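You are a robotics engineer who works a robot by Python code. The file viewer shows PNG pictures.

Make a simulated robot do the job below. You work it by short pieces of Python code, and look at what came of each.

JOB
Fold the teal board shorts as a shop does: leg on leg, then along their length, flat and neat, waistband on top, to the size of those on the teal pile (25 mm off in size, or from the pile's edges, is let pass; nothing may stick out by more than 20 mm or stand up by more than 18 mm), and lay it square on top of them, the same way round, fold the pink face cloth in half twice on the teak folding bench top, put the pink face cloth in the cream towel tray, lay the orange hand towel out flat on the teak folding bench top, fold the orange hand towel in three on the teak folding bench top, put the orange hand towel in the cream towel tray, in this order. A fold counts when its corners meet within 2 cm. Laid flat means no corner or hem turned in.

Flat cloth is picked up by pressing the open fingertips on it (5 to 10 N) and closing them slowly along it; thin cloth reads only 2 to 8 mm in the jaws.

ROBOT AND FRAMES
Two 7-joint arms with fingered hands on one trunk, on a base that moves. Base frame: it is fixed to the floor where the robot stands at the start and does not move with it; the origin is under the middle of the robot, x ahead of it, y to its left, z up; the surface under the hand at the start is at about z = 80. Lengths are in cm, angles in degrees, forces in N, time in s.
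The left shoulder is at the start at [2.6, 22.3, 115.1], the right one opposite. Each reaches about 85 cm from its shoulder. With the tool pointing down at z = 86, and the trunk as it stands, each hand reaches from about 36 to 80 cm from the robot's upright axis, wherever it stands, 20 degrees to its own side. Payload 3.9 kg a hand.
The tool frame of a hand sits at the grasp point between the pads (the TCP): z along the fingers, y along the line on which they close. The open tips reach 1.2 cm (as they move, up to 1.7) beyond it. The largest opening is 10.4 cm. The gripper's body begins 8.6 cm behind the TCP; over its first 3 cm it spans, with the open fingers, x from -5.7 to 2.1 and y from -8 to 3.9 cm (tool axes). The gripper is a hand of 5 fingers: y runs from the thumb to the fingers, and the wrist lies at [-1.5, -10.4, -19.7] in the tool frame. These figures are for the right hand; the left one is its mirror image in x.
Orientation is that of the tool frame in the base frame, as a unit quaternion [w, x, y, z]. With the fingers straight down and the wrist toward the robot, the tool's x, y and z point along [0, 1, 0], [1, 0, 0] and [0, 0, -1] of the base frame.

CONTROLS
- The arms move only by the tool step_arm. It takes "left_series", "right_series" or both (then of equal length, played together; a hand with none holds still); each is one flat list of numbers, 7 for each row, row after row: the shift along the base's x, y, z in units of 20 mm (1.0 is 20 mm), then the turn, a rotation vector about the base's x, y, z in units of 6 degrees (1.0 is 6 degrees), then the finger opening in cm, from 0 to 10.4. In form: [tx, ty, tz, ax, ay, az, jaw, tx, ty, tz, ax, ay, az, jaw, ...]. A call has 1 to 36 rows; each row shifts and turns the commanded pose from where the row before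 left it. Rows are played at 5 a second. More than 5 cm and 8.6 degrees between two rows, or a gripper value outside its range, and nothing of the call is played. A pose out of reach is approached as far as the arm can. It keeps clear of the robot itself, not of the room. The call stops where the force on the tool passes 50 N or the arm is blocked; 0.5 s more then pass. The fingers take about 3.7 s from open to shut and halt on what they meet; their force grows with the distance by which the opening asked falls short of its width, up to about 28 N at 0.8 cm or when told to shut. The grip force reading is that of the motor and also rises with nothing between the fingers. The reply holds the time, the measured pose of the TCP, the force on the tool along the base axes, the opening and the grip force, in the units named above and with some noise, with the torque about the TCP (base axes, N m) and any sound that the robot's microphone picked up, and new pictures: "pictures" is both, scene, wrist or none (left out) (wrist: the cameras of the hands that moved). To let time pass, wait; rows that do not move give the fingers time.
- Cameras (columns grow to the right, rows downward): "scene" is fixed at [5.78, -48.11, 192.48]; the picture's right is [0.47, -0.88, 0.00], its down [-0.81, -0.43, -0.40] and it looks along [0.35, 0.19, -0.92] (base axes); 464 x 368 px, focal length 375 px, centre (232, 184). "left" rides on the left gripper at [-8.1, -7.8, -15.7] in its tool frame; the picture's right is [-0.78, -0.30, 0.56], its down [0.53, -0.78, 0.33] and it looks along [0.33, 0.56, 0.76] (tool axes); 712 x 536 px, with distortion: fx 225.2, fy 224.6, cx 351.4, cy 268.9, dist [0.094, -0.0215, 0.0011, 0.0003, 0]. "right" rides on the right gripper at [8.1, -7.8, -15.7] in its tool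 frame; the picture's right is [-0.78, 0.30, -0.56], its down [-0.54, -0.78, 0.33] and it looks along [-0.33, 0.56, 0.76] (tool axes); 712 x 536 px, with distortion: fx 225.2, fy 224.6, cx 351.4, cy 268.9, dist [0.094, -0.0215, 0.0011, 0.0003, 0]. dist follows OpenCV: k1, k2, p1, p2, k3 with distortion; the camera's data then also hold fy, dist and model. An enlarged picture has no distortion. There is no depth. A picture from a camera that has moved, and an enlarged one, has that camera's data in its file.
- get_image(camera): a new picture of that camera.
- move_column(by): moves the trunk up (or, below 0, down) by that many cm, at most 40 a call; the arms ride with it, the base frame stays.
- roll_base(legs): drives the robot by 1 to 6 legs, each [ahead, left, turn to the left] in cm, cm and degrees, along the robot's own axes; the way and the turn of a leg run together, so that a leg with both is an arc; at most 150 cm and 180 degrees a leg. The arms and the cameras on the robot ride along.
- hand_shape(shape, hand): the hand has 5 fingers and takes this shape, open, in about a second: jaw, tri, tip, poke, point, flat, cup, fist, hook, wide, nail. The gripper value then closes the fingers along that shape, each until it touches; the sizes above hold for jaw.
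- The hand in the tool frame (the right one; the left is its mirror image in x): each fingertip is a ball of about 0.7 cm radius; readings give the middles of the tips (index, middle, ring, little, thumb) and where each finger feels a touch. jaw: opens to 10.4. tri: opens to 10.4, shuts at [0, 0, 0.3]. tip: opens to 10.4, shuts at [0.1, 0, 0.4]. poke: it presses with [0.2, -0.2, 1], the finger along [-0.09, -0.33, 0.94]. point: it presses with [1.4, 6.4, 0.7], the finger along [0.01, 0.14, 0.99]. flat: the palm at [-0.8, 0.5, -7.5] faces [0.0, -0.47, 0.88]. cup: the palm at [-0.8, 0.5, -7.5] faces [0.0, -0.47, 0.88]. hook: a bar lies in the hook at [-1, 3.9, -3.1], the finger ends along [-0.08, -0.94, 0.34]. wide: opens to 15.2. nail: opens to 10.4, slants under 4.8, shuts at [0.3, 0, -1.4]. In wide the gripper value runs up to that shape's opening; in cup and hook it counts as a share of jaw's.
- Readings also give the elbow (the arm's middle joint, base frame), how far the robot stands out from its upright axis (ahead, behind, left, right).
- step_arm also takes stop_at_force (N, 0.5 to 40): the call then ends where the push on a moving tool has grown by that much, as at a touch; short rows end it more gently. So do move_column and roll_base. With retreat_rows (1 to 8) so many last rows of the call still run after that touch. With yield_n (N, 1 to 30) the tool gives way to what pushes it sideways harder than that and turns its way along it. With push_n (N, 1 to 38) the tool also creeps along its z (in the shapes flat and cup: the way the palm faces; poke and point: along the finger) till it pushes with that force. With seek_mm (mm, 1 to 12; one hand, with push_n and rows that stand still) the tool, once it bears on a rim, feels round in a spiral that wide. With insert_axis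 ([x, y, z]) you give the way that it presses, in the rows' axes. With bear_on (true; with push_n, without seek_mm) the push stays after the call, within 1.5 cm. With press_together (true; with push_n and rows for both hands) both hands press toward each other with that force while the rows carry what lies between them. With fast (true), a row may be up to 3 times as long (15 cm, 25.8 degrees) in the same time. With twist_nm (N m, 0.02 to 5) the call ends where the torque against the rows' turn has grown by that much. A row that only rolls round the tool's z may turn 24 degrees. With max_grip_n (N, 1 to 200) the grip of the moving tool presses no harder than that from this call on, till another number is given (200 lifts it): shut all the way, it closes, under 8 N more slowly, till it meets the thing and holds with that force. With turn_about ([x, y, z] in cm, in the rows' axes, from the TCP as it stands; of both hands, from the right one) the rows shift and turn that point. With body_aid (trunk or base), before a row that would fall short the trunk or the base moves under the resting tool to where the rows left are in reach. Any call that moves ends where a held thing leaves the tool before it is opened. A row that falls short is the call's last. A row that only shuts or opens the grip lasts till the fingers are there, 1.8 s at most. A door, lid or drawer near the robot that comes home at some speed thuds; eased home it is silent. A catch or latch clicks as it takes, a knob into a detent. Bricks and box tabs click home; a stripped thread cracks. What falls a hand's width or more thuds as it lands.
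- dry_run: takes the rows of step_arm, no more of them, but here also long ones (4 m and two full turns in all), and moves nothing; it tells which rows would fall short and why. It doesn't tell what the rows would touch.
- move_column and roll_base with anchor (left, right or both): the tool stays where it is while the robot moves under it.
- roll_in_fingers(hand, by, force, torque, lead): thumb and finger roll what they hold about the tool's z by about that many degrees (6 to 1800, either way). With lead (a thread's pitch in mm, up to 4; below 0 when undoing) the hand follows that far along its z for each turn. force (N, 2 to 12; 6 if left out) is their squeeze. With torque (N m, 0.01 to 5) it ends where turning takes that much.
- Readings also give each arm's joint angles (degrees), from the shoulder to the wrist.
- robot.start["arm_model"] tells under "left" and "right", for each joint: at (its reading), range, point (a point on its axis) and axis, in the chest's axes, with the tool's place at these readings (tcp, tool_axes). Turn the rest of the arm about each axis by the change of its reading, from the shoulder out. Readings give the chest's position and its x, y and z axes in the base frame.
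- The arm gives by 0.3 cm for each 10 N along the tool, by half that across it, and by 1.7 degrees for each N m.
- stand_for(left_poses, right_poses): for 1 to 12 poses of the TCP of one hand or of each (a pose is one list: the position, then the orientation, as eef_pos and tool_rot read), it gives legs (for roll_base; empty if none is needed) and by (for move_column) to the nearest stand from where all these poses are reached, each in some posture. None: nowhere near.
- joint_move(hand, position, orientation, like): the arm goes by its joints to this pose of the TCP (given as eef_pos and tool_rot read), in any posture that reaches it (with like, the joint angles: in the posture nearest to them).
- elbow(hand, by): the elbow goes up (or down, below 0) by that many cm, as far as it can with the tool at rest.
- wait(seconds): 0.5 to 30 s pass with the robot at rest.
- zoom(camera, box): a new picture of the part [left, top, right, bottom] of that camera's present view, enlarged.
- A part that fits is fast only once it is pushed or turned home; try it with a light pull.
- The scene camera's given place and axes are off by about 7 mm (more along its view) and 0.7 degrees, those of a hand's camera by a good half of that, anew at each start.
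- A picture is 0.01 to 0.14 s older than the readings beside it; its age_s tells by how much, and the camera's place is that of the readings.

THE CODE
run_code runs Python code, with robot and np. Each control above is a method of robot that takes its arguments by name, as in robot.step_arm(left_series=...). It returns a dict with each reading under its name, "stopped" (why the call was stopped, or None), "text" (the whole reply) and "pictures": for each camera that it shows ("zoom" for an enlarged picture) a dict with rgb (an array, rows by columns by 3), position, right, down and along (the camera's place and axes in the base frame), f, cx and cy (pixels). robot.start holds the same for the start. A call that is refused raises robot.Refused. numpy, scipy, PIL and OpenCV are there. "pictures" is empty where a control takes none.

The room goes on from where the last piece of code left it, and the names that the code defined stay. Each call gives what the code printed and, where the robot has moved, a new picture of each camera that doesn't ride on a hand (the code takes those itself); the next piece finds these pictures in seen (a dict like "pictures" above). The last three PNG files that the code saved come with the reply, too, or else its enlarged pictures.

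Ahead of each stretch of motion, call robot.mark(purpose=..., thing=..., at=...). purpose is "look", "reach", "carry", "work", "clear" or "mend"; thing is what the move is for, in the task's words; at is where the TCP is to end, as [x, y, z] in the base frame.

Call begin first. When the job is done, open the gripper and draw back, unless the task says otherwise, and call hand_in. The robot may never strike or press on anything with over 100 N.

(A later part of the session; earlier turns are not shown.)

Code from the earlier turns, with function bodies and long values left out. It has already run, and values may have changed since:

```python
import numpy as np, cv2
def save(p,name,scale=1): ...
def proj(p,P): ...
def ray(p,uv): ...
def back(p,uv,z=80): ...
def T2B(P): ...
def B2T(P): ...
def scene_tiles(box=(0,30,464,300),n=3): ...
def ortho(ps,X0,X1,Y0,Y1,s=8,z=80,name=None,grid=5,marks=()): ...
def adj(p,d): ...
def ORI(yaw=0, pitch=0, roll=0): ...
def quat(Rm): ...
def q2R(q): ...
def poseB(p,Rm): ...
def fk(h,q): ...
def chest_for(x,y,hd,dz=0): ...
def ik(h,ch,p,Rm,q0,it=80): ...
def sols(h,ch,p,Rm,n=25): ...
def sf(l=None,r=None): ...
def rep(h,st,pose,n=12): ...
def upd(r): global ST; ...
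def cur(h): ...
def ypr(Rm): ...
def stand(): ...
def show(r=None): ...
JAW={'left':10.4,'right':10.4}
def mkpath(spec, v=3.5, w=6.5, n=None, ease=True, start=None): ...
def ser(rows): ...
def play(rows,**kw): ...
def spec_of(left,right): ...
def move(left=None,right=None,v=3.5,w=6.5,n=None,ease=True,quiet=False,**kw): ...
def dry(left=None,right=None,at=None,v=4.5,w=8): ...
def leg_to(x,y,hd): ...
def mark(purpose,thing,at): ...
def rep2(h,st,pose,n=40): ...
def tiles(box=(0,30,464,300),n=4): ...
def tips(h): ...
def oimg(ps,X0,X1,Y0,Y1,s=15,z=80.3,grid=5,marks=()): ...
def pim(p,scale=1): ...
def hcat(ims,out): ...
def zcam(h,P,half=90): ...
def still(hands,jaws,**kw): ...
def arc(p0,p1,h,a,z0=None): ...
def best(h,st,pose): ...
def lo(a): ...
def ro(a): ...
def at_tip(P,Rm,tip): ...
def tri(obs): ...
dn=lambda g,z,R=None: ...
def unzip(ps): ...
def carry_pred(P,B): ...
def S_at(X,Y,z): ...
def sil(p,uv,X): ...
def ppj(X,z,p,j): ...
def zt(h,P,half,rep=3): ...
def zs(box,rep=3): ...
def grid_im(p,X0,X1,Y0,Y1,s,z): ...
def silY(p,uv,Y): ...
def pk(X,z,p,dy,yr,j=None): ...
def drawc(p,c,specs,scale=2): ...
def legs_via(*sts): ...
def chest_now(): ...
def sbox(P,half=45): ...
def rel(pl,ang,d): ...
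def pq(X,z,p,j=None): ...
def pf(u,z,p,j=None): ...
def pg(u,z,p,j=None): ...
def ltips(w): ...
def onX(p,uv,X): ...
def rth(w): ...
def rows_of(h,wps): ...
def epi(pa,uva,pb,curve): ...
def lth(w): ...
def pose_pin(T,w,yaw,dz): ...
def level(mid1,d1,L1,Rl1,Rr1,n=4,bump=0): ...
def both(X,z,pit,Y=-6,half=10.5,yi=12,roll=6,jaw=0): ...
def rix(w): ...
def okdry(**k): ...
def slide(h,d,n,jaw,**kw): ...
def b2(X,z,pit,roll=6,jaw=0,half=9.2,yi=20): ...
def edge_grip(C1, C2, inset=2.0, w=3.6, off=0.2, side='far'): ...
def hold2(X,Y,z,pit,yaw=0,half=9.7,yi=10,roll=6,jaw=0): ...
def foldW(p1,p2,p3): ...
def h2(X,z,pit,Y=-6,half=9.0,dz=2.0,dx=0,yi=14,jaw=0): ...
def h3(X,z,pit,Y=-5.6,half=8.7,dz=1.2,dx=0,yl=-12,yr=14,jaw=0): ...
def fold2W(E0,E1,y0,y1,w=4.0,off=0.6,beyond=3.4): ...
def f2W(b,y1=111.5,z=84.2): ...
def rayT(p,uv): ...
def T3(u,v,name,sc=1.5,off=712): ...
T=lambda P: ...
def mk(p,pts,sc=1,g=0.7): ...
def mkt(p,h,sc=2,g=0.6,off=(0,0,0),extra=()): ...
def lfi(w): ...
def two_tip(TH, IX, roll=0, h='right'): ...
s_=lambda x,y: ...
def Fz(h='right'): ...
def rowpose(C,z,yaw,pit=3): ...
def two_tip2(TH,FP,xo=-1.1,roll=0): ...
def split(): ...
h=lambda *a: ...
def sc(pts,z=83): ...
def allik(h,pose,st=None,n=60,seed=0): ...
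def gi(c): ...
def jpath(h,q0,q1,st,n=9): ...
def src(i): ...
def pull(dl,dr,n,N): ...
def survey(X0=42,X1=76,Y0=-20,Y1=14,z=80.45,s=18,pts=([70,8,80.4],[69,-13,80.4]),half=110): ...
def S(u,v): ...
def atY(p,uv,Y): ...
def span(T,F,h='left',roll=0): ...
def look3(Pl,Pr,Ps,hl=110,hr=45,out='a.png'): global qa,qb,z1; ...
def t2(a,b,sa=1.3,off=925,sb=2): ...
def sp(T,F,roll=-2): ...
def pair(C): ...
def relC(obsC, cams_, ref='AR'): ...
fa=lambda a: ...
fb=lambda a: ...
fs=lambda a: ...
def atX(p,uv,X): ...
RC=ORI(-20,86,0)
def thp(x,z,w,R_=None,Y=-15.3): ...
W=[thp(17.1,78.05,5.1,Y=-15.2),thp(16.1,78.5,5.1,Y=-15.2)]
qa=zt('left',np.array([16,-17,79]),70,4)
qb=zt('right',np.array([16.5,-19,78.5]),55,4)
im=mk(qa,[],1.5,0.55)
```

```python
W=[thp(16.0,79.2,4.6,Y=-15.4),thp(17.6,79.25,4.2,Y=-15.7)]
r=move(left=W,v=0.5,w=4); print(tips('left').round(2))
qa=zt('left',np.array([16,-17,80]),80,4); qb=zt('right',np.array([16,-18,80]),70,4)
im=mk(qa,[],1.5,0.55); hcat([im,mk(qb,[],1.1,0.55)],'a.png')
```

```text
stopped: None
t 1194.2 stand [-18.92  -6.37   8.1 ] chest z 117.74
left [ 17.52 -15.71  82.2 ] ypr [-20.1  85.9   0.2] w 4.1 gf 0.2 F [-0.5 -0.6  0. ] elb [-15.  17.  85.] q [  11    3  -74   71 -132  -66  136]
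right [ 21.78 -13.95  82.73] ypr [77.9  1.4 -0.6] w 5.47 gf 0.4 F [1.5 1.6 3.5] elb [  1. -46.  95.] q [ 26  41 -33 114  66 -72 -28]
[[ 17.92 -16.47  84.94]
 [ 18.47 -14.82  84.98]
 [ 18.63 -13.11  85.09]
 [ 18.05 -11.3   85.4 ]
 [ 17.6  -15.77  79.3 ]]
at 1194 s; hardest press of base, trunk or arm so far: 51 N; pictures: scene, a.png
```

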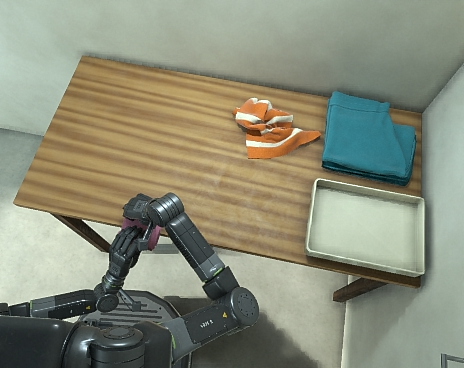

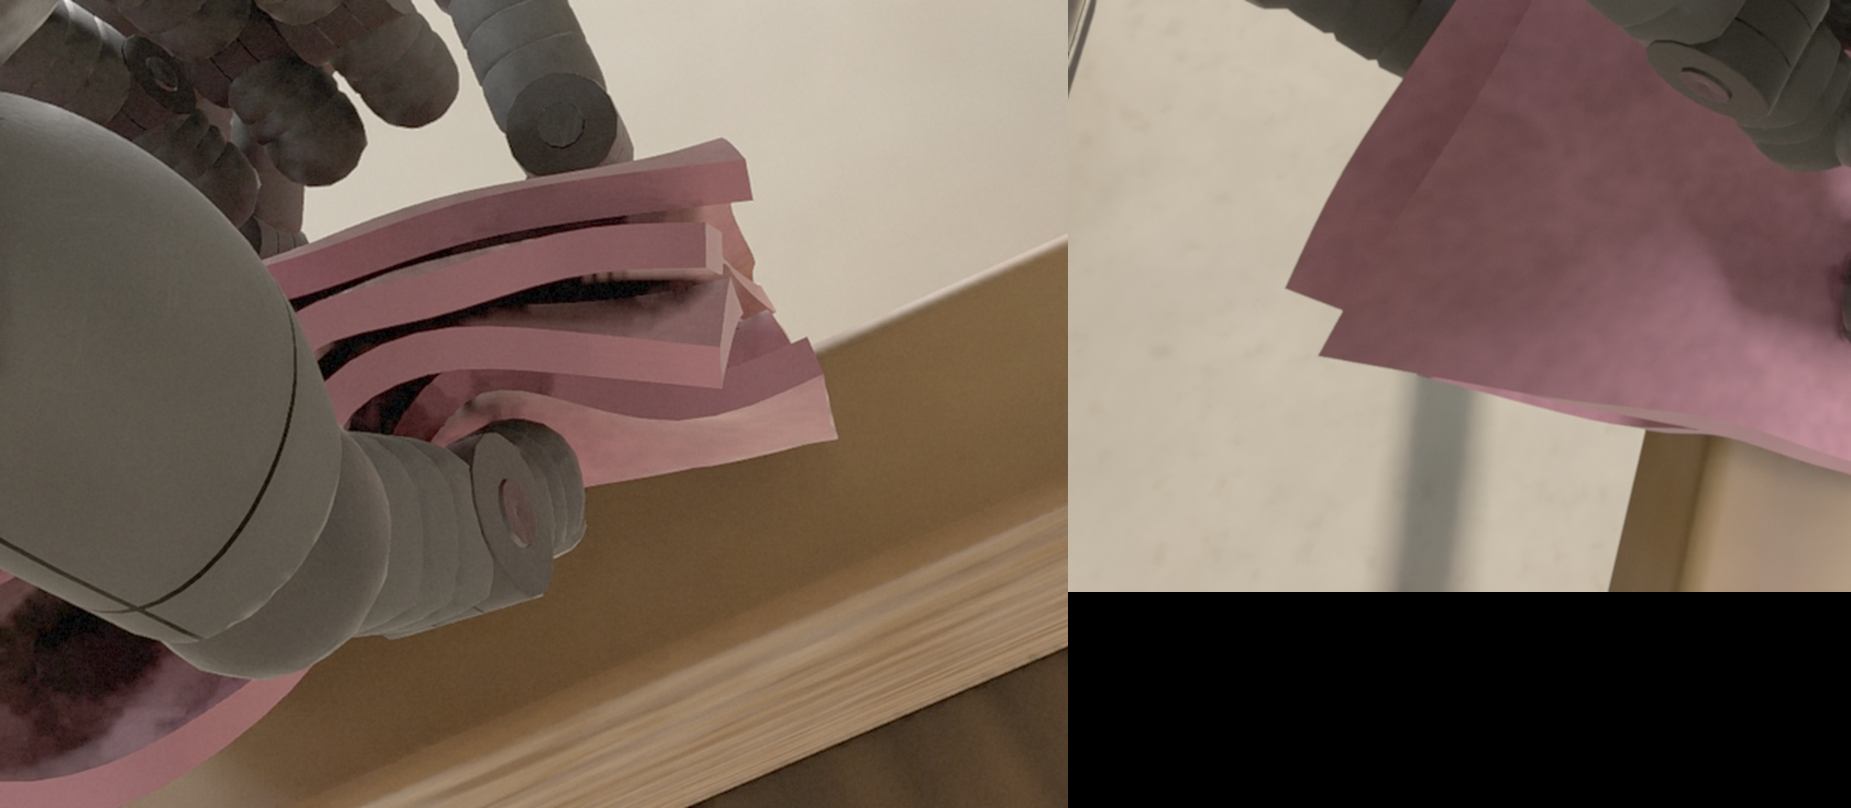

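```python
W=[thp(17.5,79.3,4.2,Y=-17.2)]
r=move(left=W,n=3); print(tips('left').round(2))
qa=zt('left',np.array([16,-18,80]),80,4); qb=zt('right',np.array([16,-18,80]),70,4)
im=mk(qa,[],1.5,0.55); hcat([im,mk(qb,[],1.1,0.55)],'a.png')
```

```text
stopped: None
t 1195.2 stand [-18.92  -6.38   8.1 ] chest z 117.74
left [ 17.49 -17.16  82.2 ] ypr [-20.1  85.9   0.2] w 4.1 gf 0.0 F [-0.7 -0.2  0. ] elb [-14.  16.  85.] q [  11    1  -74   68 -132  -67  136]
right [ 21.79 -13.96  82.72] ypr [77.9  1.4 -0.5] w 5.38 gf 0.5 F [1.5 1.6 3.6] elb [  1. -46.  95.] q [ 26  41 -33 114  66 -72 -28]
[[ 17.89 -17.91  84.94]
 [ 18.44 -16.27  84.98]
 [ 18.6  -14.55  85.09]
 [ 18.02 -12.75  85.4 ]
 [ 17.57 -17.22  79.3 ]]
at 1195 s; hardest press of base, trunk or arm so far: 51 N; pictures: scene, a.png
```

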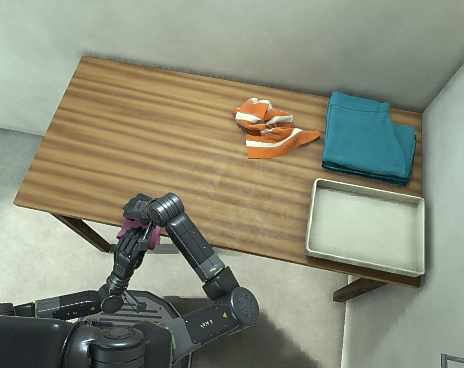

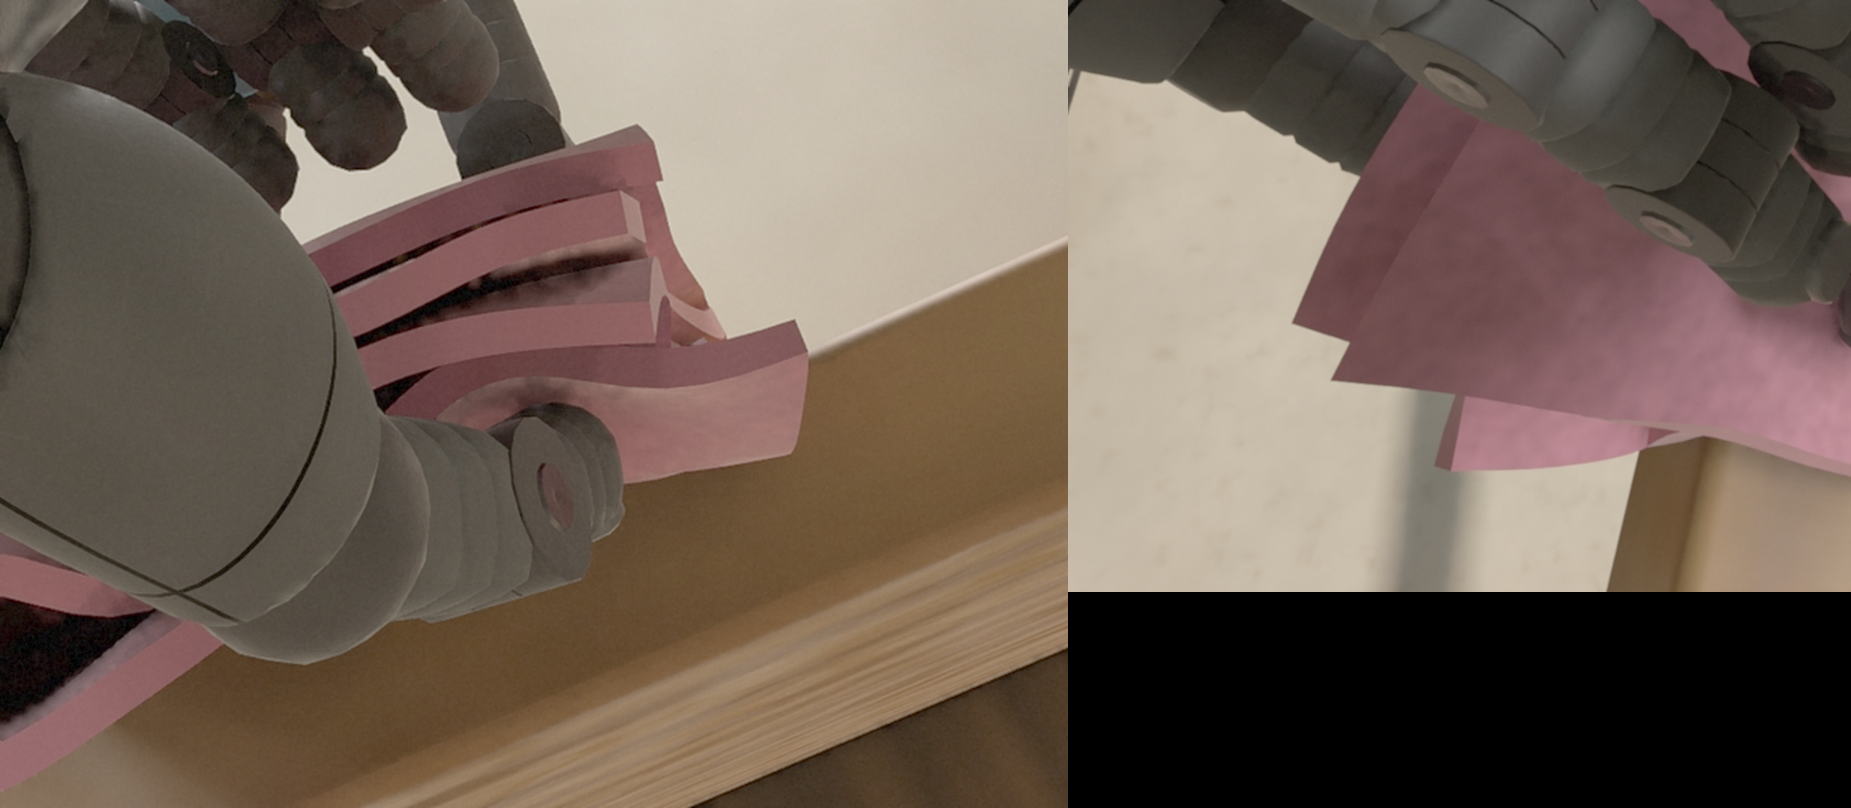

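```python
W=[thp(17.1,79.35,4.2,Y=-15.9),thp(16.5,79.4,4.2,Y=-15.0)]
r=move(left=W,n=4); print(tips('left').round(2))
qa=zt('left',np.array([16,-17,80.3]),80,4); qb=zt('right',np.array([16,-18,80]),70,4); z1=sbox(np.array([17,-17,81.]),39)
im=mk(qa,[],1.5,0.55); hcat([im,mk(qb,[],1.1,0.55)],'a.png'); mk(z1,[],2).save('b.png')
```

```text
stopped: None
t 1196.6 stand [-18.92  -6.38   8.1 ] chest z 117.74
left [ 16.42 -15.    82.32] ypr [-18.9  86.5  -1.5] w 4.1 gf 0.0 F [ 0.  -0.6  0. ] elb [-15.  18.  85.] q [  10    5  -75   73 -132  -67  136]
right [ 21.78 -13.97  82.73] ypr [77.9  1.5 -0.5] w 5.12 gf 0.6 F [1.5 1.2 3.4] elb [  1. -47.  95.] q [ 26  41 -33 114  66 -72 -28]
[[ 16.79 -15.75  85.07]
 [ 17.35 -14.11  85.1 ]
 [ 17.52 -12.39  85.2 ]
 [ 16.95 -10.58  85.5 ]
 [ 16.52 -15.08  79.42]]
at 1197 s; hardest press of base, trunk or arm so far: 51 N; pictures: scene, a.png, b.png
```

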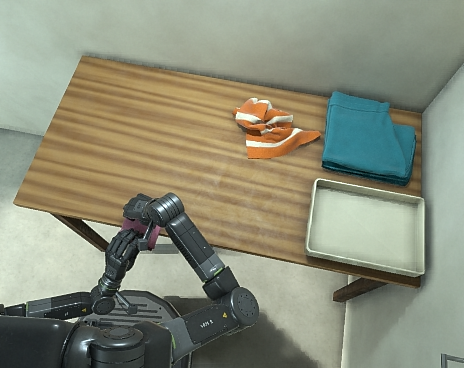

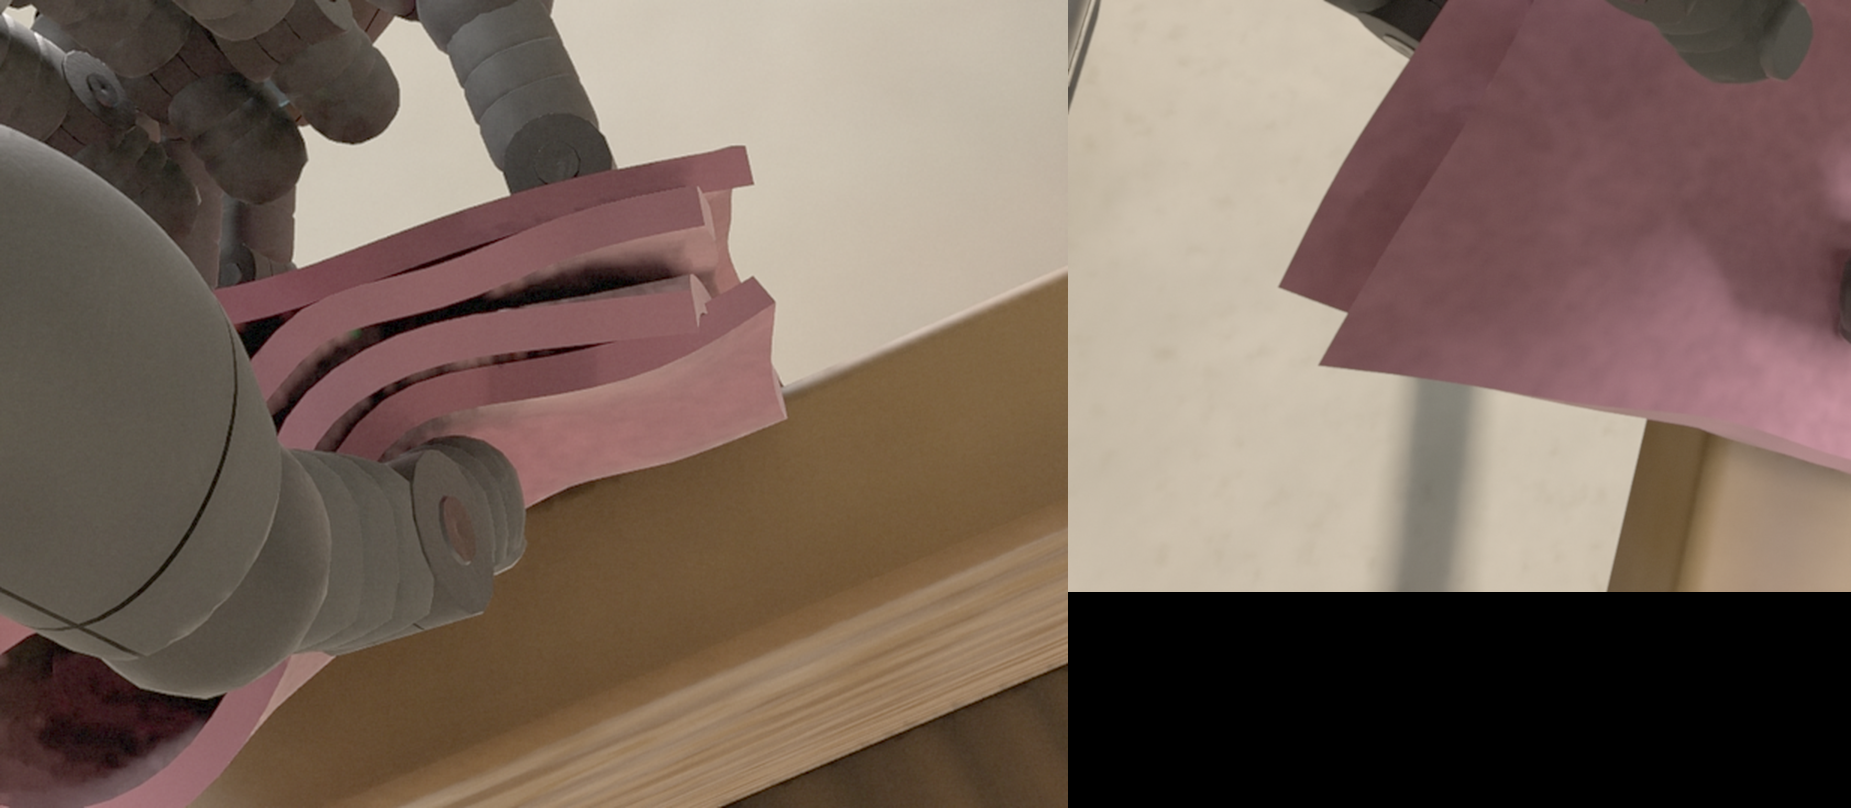

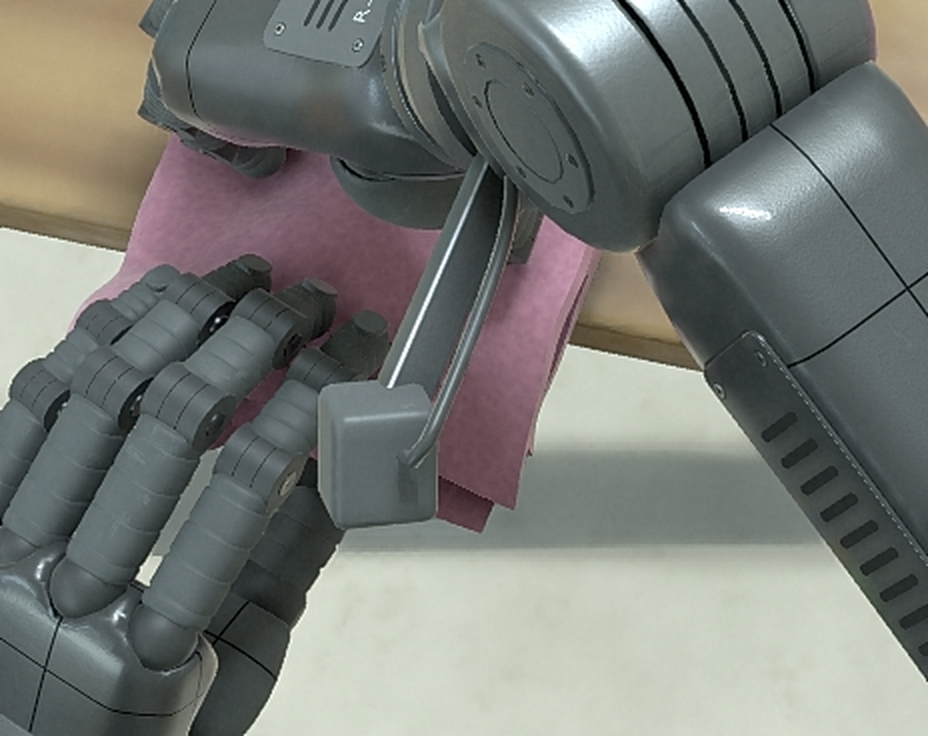

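```python
for n_,a,s in [('AR',(745,147),(515,508)),('AL',(700,187),(485,531)),('BR',(774,302),(533,455)),('BRt',(752,278),(533,455))]:
    print(n_,tri([(qa,(a[0]/1.5,a[1]/1.5)),(z1,(s[0]/2,s[1]/2))]))
for X_ in (15,15.5,16,16.5):
    print(X_,[atX(qa,(u/1.5,v/1.5),X_).tolist() for u,v in [(470,408),(385,440),(774,302)]])
print(proj(qa,T2B(tips('left')[4]))*1.5)
```

```text
AR (array([ 14.63, -20.11,  81.74]), [1.5, 0.5])
AL (array([ 14.  , -19.39,  81.29]), [3.4, 1.1])
BR (array([ 16.28, -19.85,  80.49]), [1.8, 0.6])
BRt (array([ 16.23, -19.83,  80.81]), [7.2, 2.4])
15 [[15.0, -16.14, 80.39], [15.0, -15.14, 80.44], [15.0, -19.61, 80.14]]
15.5 [[15.5, -16.12, 80.54], [15.5, -15.09, 80.58], [15.5, -19.69, 80.28]]
16 [[16.0, -16.09, 80.68], [16.0, -15.04, 80.73], [16.0, -19.77, 80.42]]
16.5 [[16.5, -16.07, 80.83], [16.5, -14.98, 80.88], [16.5, -19.85, 80.56]]
[437.41 554.84]
at 1197 s; hardest press of base, trunk or arm so far: 51 N; pictures: none, as the robot has not moved
```

```python
for uv,z_ in [((1646,420),77),((1608,590),77),((1703,432),79.6),((1670,590),79.6)]:
    print(B2T(back(qb,((uv[0]-1068)/1.1,uv[1]/1.1),z_)).round(2) if False else atX(qb,((uv[0]-1068)/1.1,uv[1]/1.1),19.4))
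def atZ(p,uv,Z):
    o=B2T(np.asarray(p['position'])); d=B2T(ray(p,uv)[0]); return (o+d*(Z-o[2])/d[2]).round(2)
for uv,z_ in [((1646,420),77),((1608,590),77),((1703,432),79.6),((1670,590),79.6)]:
    print(atZ(qb,((uv[0]-1068)/1.1,uv[1]/1.1),z_))
print(B2T(np.asarray(qb['position'])),JAW)
mkt(zt('right',np.array([19,-16,82]),110,2),'right',1).save('a.png'); print(tips('right').round(2))
```

```text
[ 19.4  -18.92  78.85]
[ 19.4  -21.03  78.89]
[ 19.4  -19.1   80.96]
[ 19.4  -20.89  80.96]
[ 20.1  -18.78  77.  ]
[ 20.11 -21.1   77.  ]
[ 19.97 -19.    79.6 ]
[ 19.98 -20.93  79.6 ]
[ 12.1  -20.39  98.21] {'left': 4.2, 'right': 5.5}
[[ 21.86 -10.71  82.34]
 [ 23.52 -11.15  82.41]
 [ 25.11 -12.05  82.82]
 [ 26.46 -12.23  84.02]
 [ 21.03 -17.33  82.22]]
at 1197 s; hardest press of base, trunk or arm so far: 51 N; pictures: a.png
```

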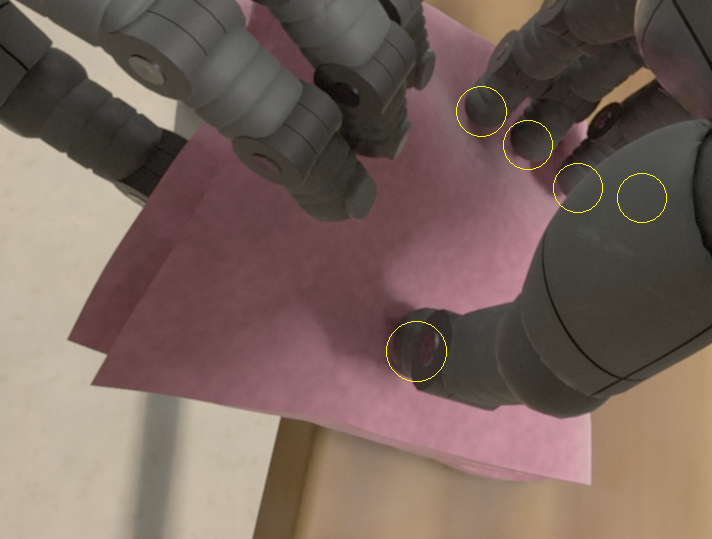

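```python
mark('mend','pink face cloth: deeper bite under the lowest layer',(18,-15.5,82))
pr,Rr_=cur('right')
r=move(left=[thp(17.0,78.4,5.1,Y=-15.2)],right=[(pr+[0.7,0,-0.12],Rr_,5.5)],n=3,quiet=True)
W=[thp(17.2,76.6,6.8,Y=-15.3),thp(17.9,75.7,7.6,Y=-15.4),thp(19.05,75.6,7.6,Y=-15.4)]
r=move(left=W,v=0.9); print(tips('left').round(2))
qa=zt('left',np.array([17,-17,78.3]),90,4); qb=zt('right',np.array([17,-18,79]),80,4); z1=sbox(np.array([17,-17,81.]),39)
im=mk(qa,[],1.2,0.55); hcat([im,mk(qb,[],0.8,0.55),mk(z1,[],1)],'a.png')
```

```text
stopped: None
t 1199.3 stand [-18.92  -6.38   8.1 ] chest z 117.74
left [ 19.15 -15.43  80.14] ypr [-17.   85.8  -3.1] w 7.49 gf 0.1 F [-0.5 -0.6 -0.1] elb [-13.  16.  86.] q [  13    1  -74   63 -132  -70  141]
right [ 22.42 -13.99  82.62] ypr [77.9  1.4 -0.5] w 4.77 gf 0.6 F [-0.6  1.2  4.3] elb [  1. -46.  95.] q [ 26  40 -34 112  66 -72 -29]
[[ 19.63 -16.16  84.55]
 [ 20.26 -14.65  84.53]
 [ 20.32 -12.91  84.64]
 [ 19.66 -10.99  84.96]
 [ 19.16 -15.48  75.61]]
at 1199 s; hardest press of base, trunk or arm so far: 51 N; pictures: scene, a.png
```

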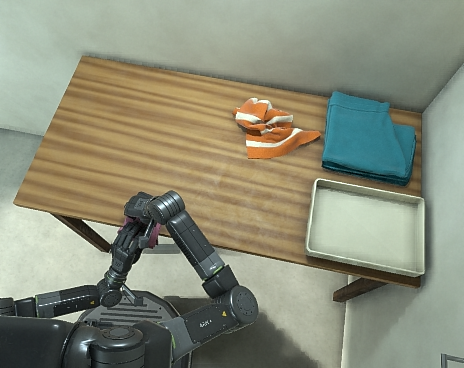

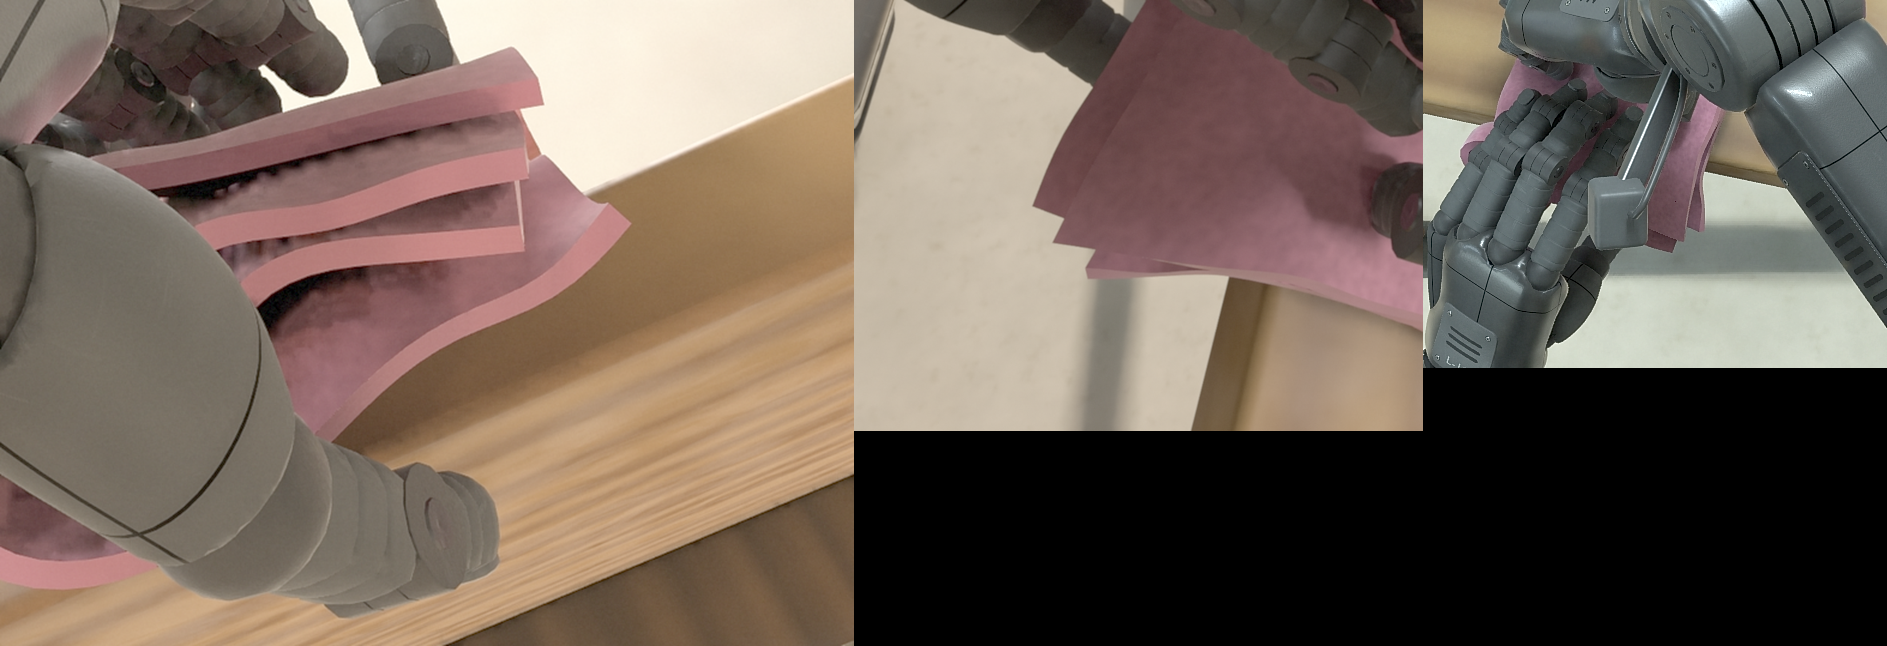

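```python
mark('reach','pink face cloth: clamp all four layers at the overhang',(18.5,-15.5,81))
pr,Rr_=cur('right')
W=[thp(19.05,77.3,6.0,Y=-15.5),thp(18.85,78.4,5.0,Y=-15.55),thp(18.6,79.3,4.2,Y=-15.6)]
r=move(left=W,right=[(pr,Rr_,5.8)]*3,v=0.6); print(tips('left').round(2),tips('right').round(2))
qa=zt('left',np.array([17,-17,80]),90,4); qb=zt('right',np.array([17,-18,79]),80,4); z1=sbox(np.array([17,-17,81.]),39)
im=mk(qa,[],1.2,0.55); hcat([im,mk(qb,[],0.8,0.55),mk(z1,[],1)],'a.png')
```

```text
stopped: None
t 1201.0 stand [-18.92  -6.38   8.1 ] chest z 117.74
left [ 18.51 -15.54  82.21] ypr [-21.1  86.1   1.1] w 4.74 gf 0.2 F [ 0.  -0.2 -0.1] elb [-14.  17.  85.] q [  12    3  -73   70 -133  -66  138]
right [ 22.46 -14.02  82.62] ypr [77.8  1.4 -0.5] w 5.86 gf 0.1 F [0.4 0.4 4.4] elb [  1. -46.  95.] q [ 26  40 -33 112  66 -72 -29]
[[ 18.85 -16.32  84.94]
 [ 19.44 -14.73  84.93]
 [ 19.64 -13.05  85.02]
 [ 19.08 -11.31  85.84]
 [ 18.59 -15.65  78.69]] [[ 22.64 -10.4   82.36]
 [ 24.27 -10.61  82.26]
 [ 25.97 -11.02  82.81]
 [ 27.45 -11.25  83.99]
 [ 21.72 -17.6   82.25]]
at 1201 s; hardest press of base, trunk or arm so far: 51 N; pictures: scene, a.png
```

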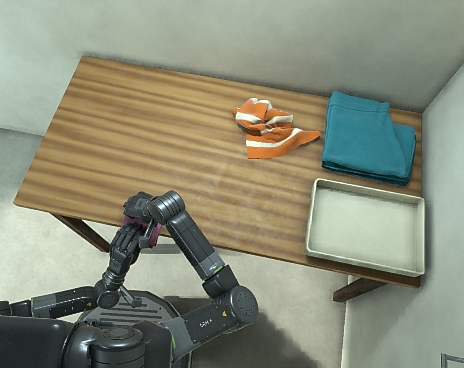

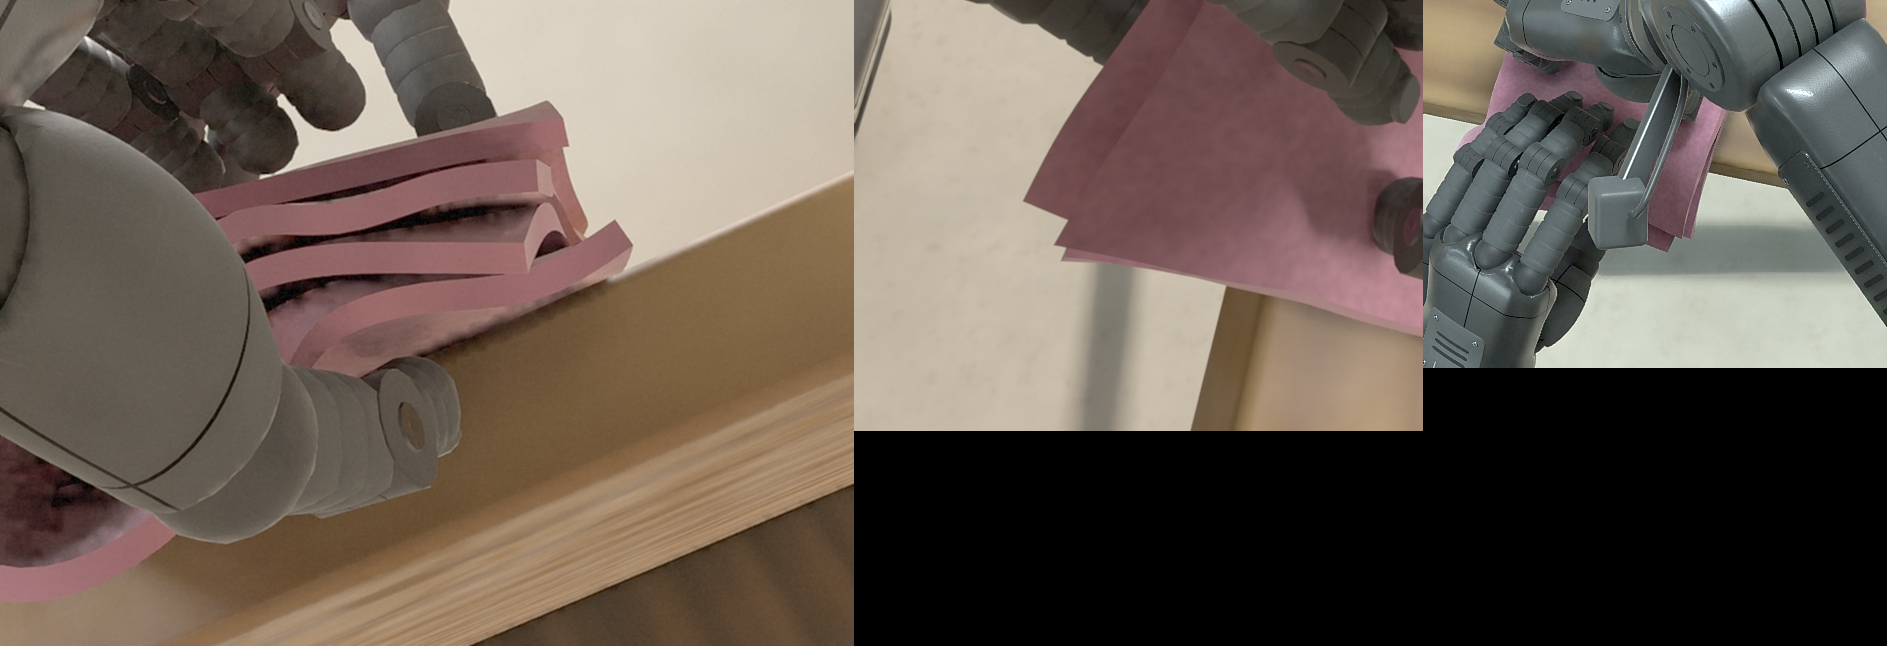

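```python
g=at_tip([18.5,-15.75,79.55],RC,lth(1.4)); p,_=cur('left')
W=[(p*(1-s)+g[0]*s,RC,j) for s,j in [(0.3,3.5),(0.7,2.3),(1.0,1.2),(1.0,0)]]
r=move(left=W,n=8,ease=False,max_grip_n=9,quiet=True); r=still(['left'],[0,0,0]); show(r); print(tips('left').round(2))
qa=zt('left',np.array([17,-17,81]),90,4); qb=zt('right',np.array([17,-18,80]),80,4); z1=sbox(np.array([17,-17,81.]),39)
im=mk(qa,[],1.2,0.55); hcat([im,mk(qb,[],0.8,0.55),mk(z1,[],1)],'a.png')
```

```text
stopped: None
t 1204.8 stand [-18.92  -6.38   8.1 ] chest z 117.75
left [ 18.27 -15.73  81.19] ypr [-22.4  85.9   2.6] w 0.96 gf 8.9 F [ 0.1 -1.4  3.6] elb [-14.  16.  85.] q [  12    2  -73   67 -133  -67  139]
right [ 22.46 -14.01  82.62] ypr [77.9  1.5 -0.5] w 5.82 gf 0.1 F [0.6 0.7 4.3] elb [  1. -46.  95.] q [ 26  40 -33 112  66 -72 -29]
[[ 18.51 -16.5   82.2 ]
 [ 19.02 -14.87  82.34]
 [ 19.41 -13.18  82.21]
 [ 18.71 -11.37  82.09]
 [ 18.45 -15.92  79.96]]
at 1205 s; hardest press of base, trunk or arm so far: 51 N; pictures: scene, a.png
```

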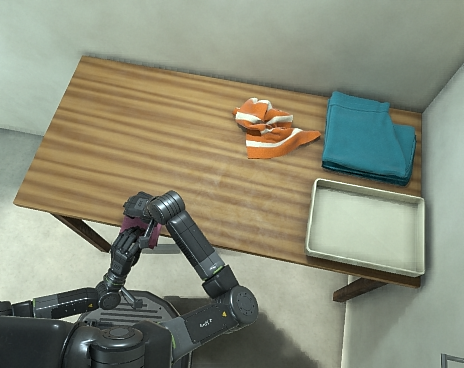

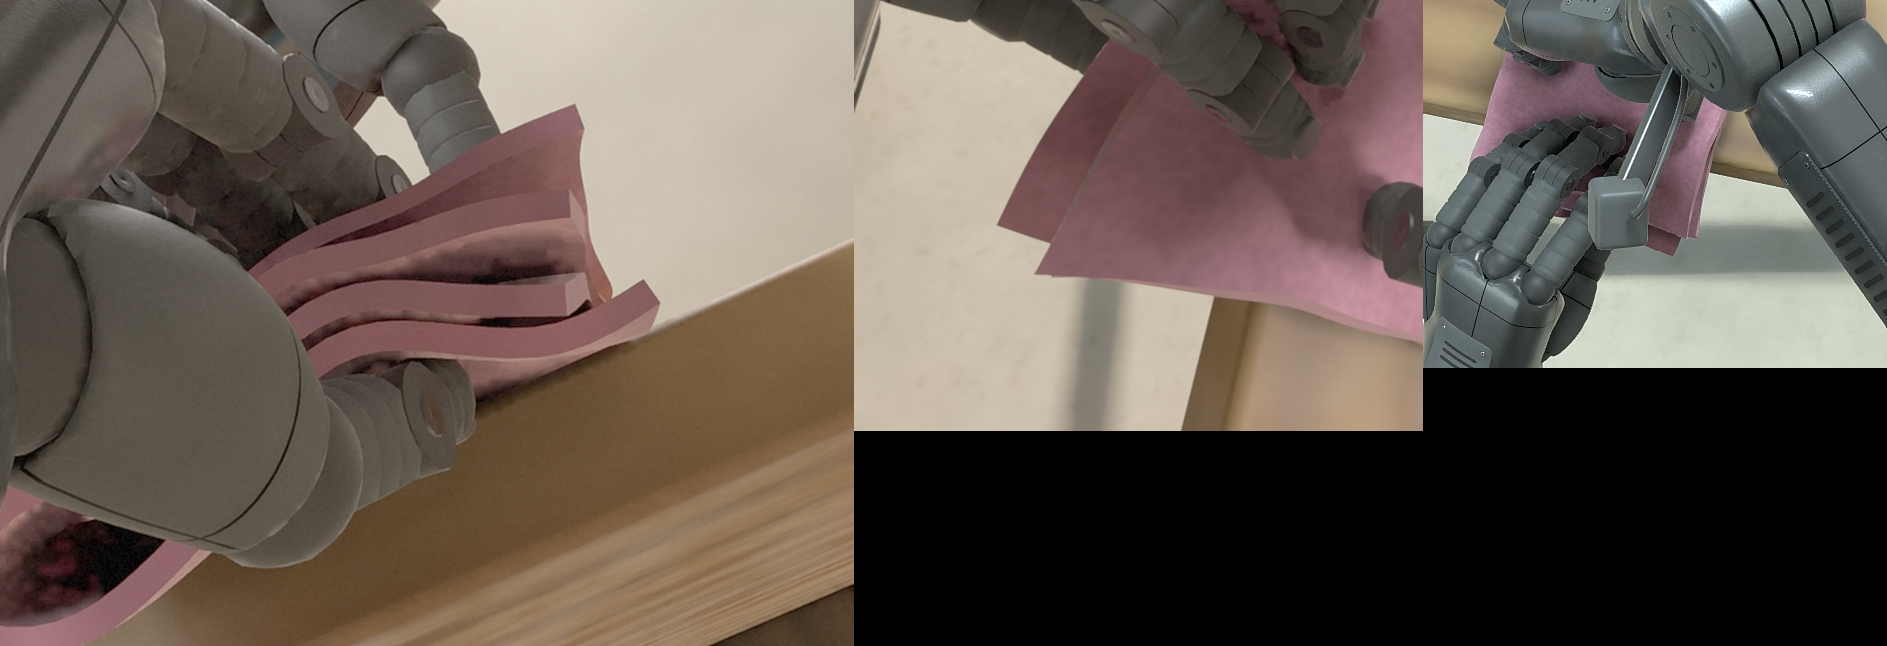

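```python
pr,Rr_=cur('right'); pl,Rl_=cur('left')
R1=[(pr+[0,-0.3,3.5],Rr_,5.8),((21.5,-20,92),ORI(62,4,0),5)]
R2=[((19,-26,97),ORI(40,8,0),4.5),((16,-30,99),ORI(22,10,0),4),((15,-31,99),ORI(15,10,0),4)]
L2=[((20,-15,86.5),ORI(-22,66,0),0),((25,-13,92.5),ORI(-28,44,0),0),((31,-11,98),ORI(-40,30,0),0)]
print(okdry(right=R1+R2), okdry(left=[(pl,Rl_,0)]*2+L2,right=R1+R2))
mark('clear','pink face cloth: right hand lets go',(15,-31,99))
r=move(right=R1,v=2.2,w=6.5,quiet=True)
mark('carry','pink face cloth to the cream towel tray',(31,-11,98))
if okdry(left=L2,right=R2):
    r=move(left=L2,right=R2,v=1.8,w=6)
    qa=zt('left',cur('left')[0]+[1,0,-4],140,2); qb=zt('right',cur('left')[0]+[1,0,-4],90,2); z1=sbox(cur('left')[0]+[1,0,-4],45)
    hcat([mk(qa,[],1,0.6),mk(qb,[],1,0.6),mk(z1,[],1)],'a.png')
```

```text
rows 9 right hand would fall short: row 7, 8, 9 (row 7: joint 4 at its end (1 is at the shoulder); short by 1.4 cm and 4.0 degrees; the last pose is in reach with the trunk moved by -20.0 cm; with body_aid the robot looks for a place from which the rows are in reach)

rows 11 right hand would fall short: row 7, 8, 9, 10, 11 (row 7: joint 4 at its end (1 is at the shoulder); short by 1.0 cm and 3.0 degrees; the last pose is in reach with the trunk moved by -20.0 cm; with body_aid the robot looks for a place from which the rows are in reach)

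False False
rows 8 right hand would fall short: row 4, 5, 6, 7, 8 (row 4: joint 4 at its end (1 is at the shoulder); short by 0.9 cm and 2.0 degrees; the last pose is in reach with the trunk moved by -20.0 cm; with body_aid the robot looks for a place from which the rows are in reach)
at 1207 s; hardest press of base, trunk or arm so far: 51 N; pictures: scene
```

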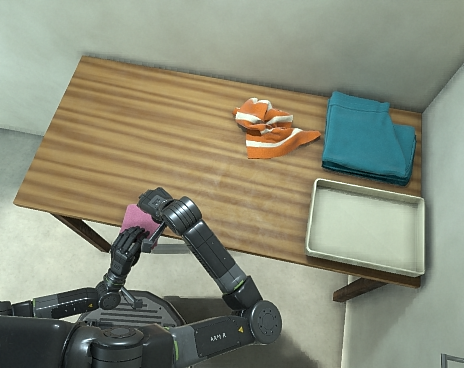

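```python
R2=[((22.5,-24,92),ORI(48,6,0),4.5),((23,-27.5,92),ORI(32,8,0),4),((23,-28.5,92),ORI(22,8,0),4)]
L2=[((20,-14.5,86.5),ORI(-22,66,0),0),((25,-11,92.5),ORI(-28,44,0),0),((33,-8,98),ORI(-40,30,0),0)]
if okdry(left=L2,right=R2):
    r=move(left=L2,right=R2,v=1.8,w=6)
    qa=zt('left',cur('left')[0]+[1,0,-4],140,2); qb=zt('right',cur('left')[0]+[1,0,-4],90,2); z1=sbox(cur('left')[0]+[1,0,-4],45)
    hcat([mk(qa,[],1,0.6),mk(qb,[],1,0.6),mk(z1,[],1)],'a.png')
```

```text
stopped: None
t 1211.7 stand [-18.92  -6.38   8.1 ] chest z 117.75
left [33.06 -7.97 97.85] ypr [-39.5  29.8  -0. ] w 0.58 gf 9.0 F [-0.2 -0.6 -0.4] elb [  4.  30. 100.] q [ 56  20 -60 105  32 -49  27]
right [ 23.07 -28.51  92.01] ypr [22.1  7.9  0.3] w 4.06 gf 0.0 F [ 0.8  0.6 -0.7] elb [ -9. -55.  99.] q [ -1  56   2 137  45 -72  25]
at 1212 s; hardest press of base, trunk or arm so far: 51 N; pictures: scene, a.png
```

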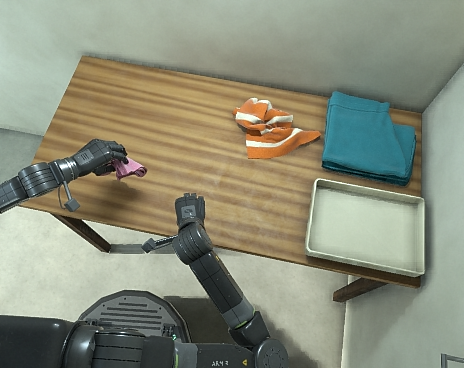

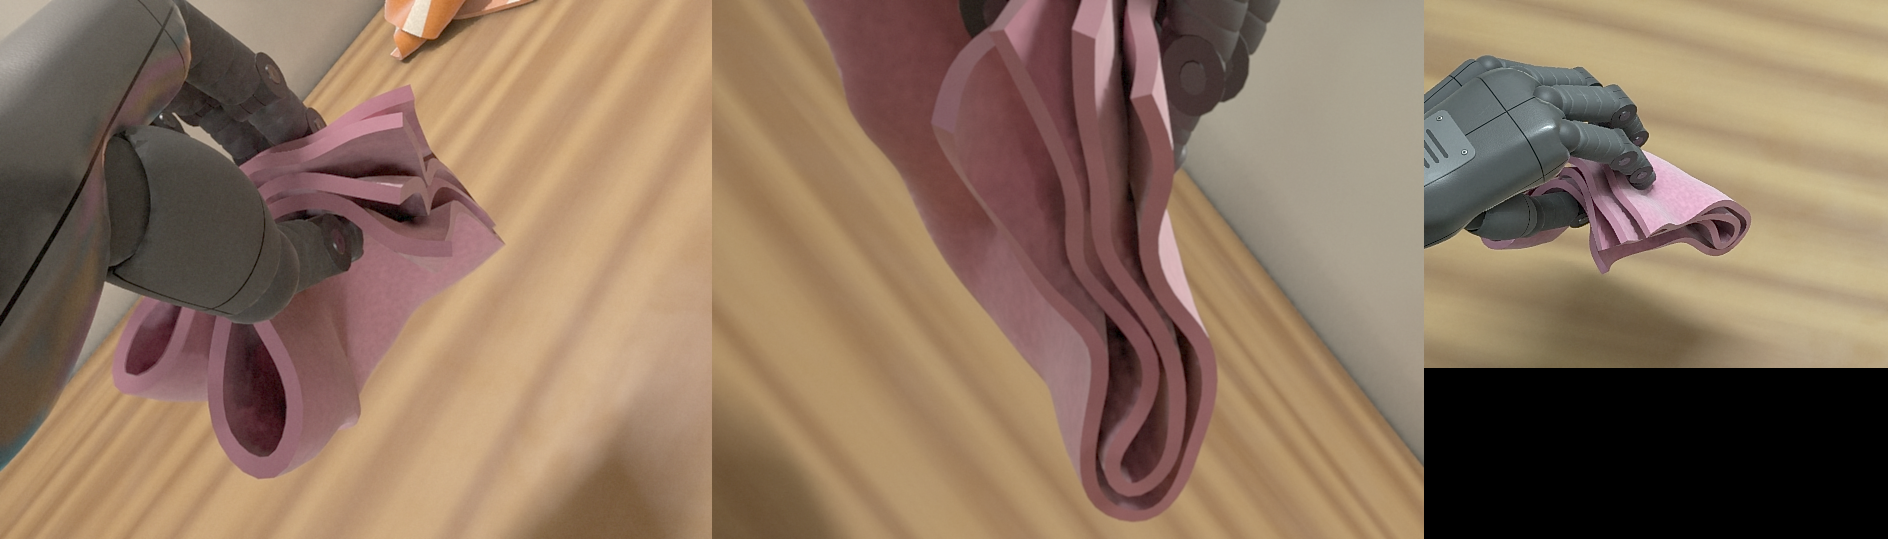

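```python
pl=cur('left')[0]
qb=zt('right',pl+[0,2,-5],150,3); qa=zt('left',pl+[0,2,-5],200,2); z1=sbox(pl+[0,2,-4],45)
hcat([mk(qa,[],1,0.6),mk(qb,[],1,0.6),mk(z1,[],1)],'a.png')
print(B2T(np.asarray(qb['position'])),B2T(np.asarray(qa['position'])))
st2=(1,-36,-38)
LW=[((35,-85,96),ORI(-100,40,0),0),((34.5,-88,91),ORI(-103,42,0),0),((34.5,-81,83.5),ORI(-103,35,0),0)]
print(okdry(left=LW,at=st2))
for ps in LW: print(allik('left',(np.array(ps[0],float),ps[1]),st=st2,n=14)[:2])
```

```text
[ 10.86 -24.97 106.57] [ 16.7   -4.92 107.6 ]
True
[(27, [55, 4, -50, 78, 60, -35, -18], [38.0, -36.0, 96.0]), (26, [54, 3, -49, 78, 60, -35, -19], [38.0, -36.0, 95.0])]
[(24, [58, 1, -59, 64, 86, -23, -42], [38.0, -38.0, 97.0]), (21, [53, -2, -49, 64, -101, 29, 136], [36.0, -38.0, 95.0])]
[(36, [54, 13, -69, 75, 78, -20, -29], [41.0, -32.0, 95.0]), (23, [37, 0, -37, 75, -117, 42, 136], [32.0, -33.0, 89.0])]
at 1212 s; hardest press of base, trunk or arm so far: 51 N; pictures: scene, a.png
```

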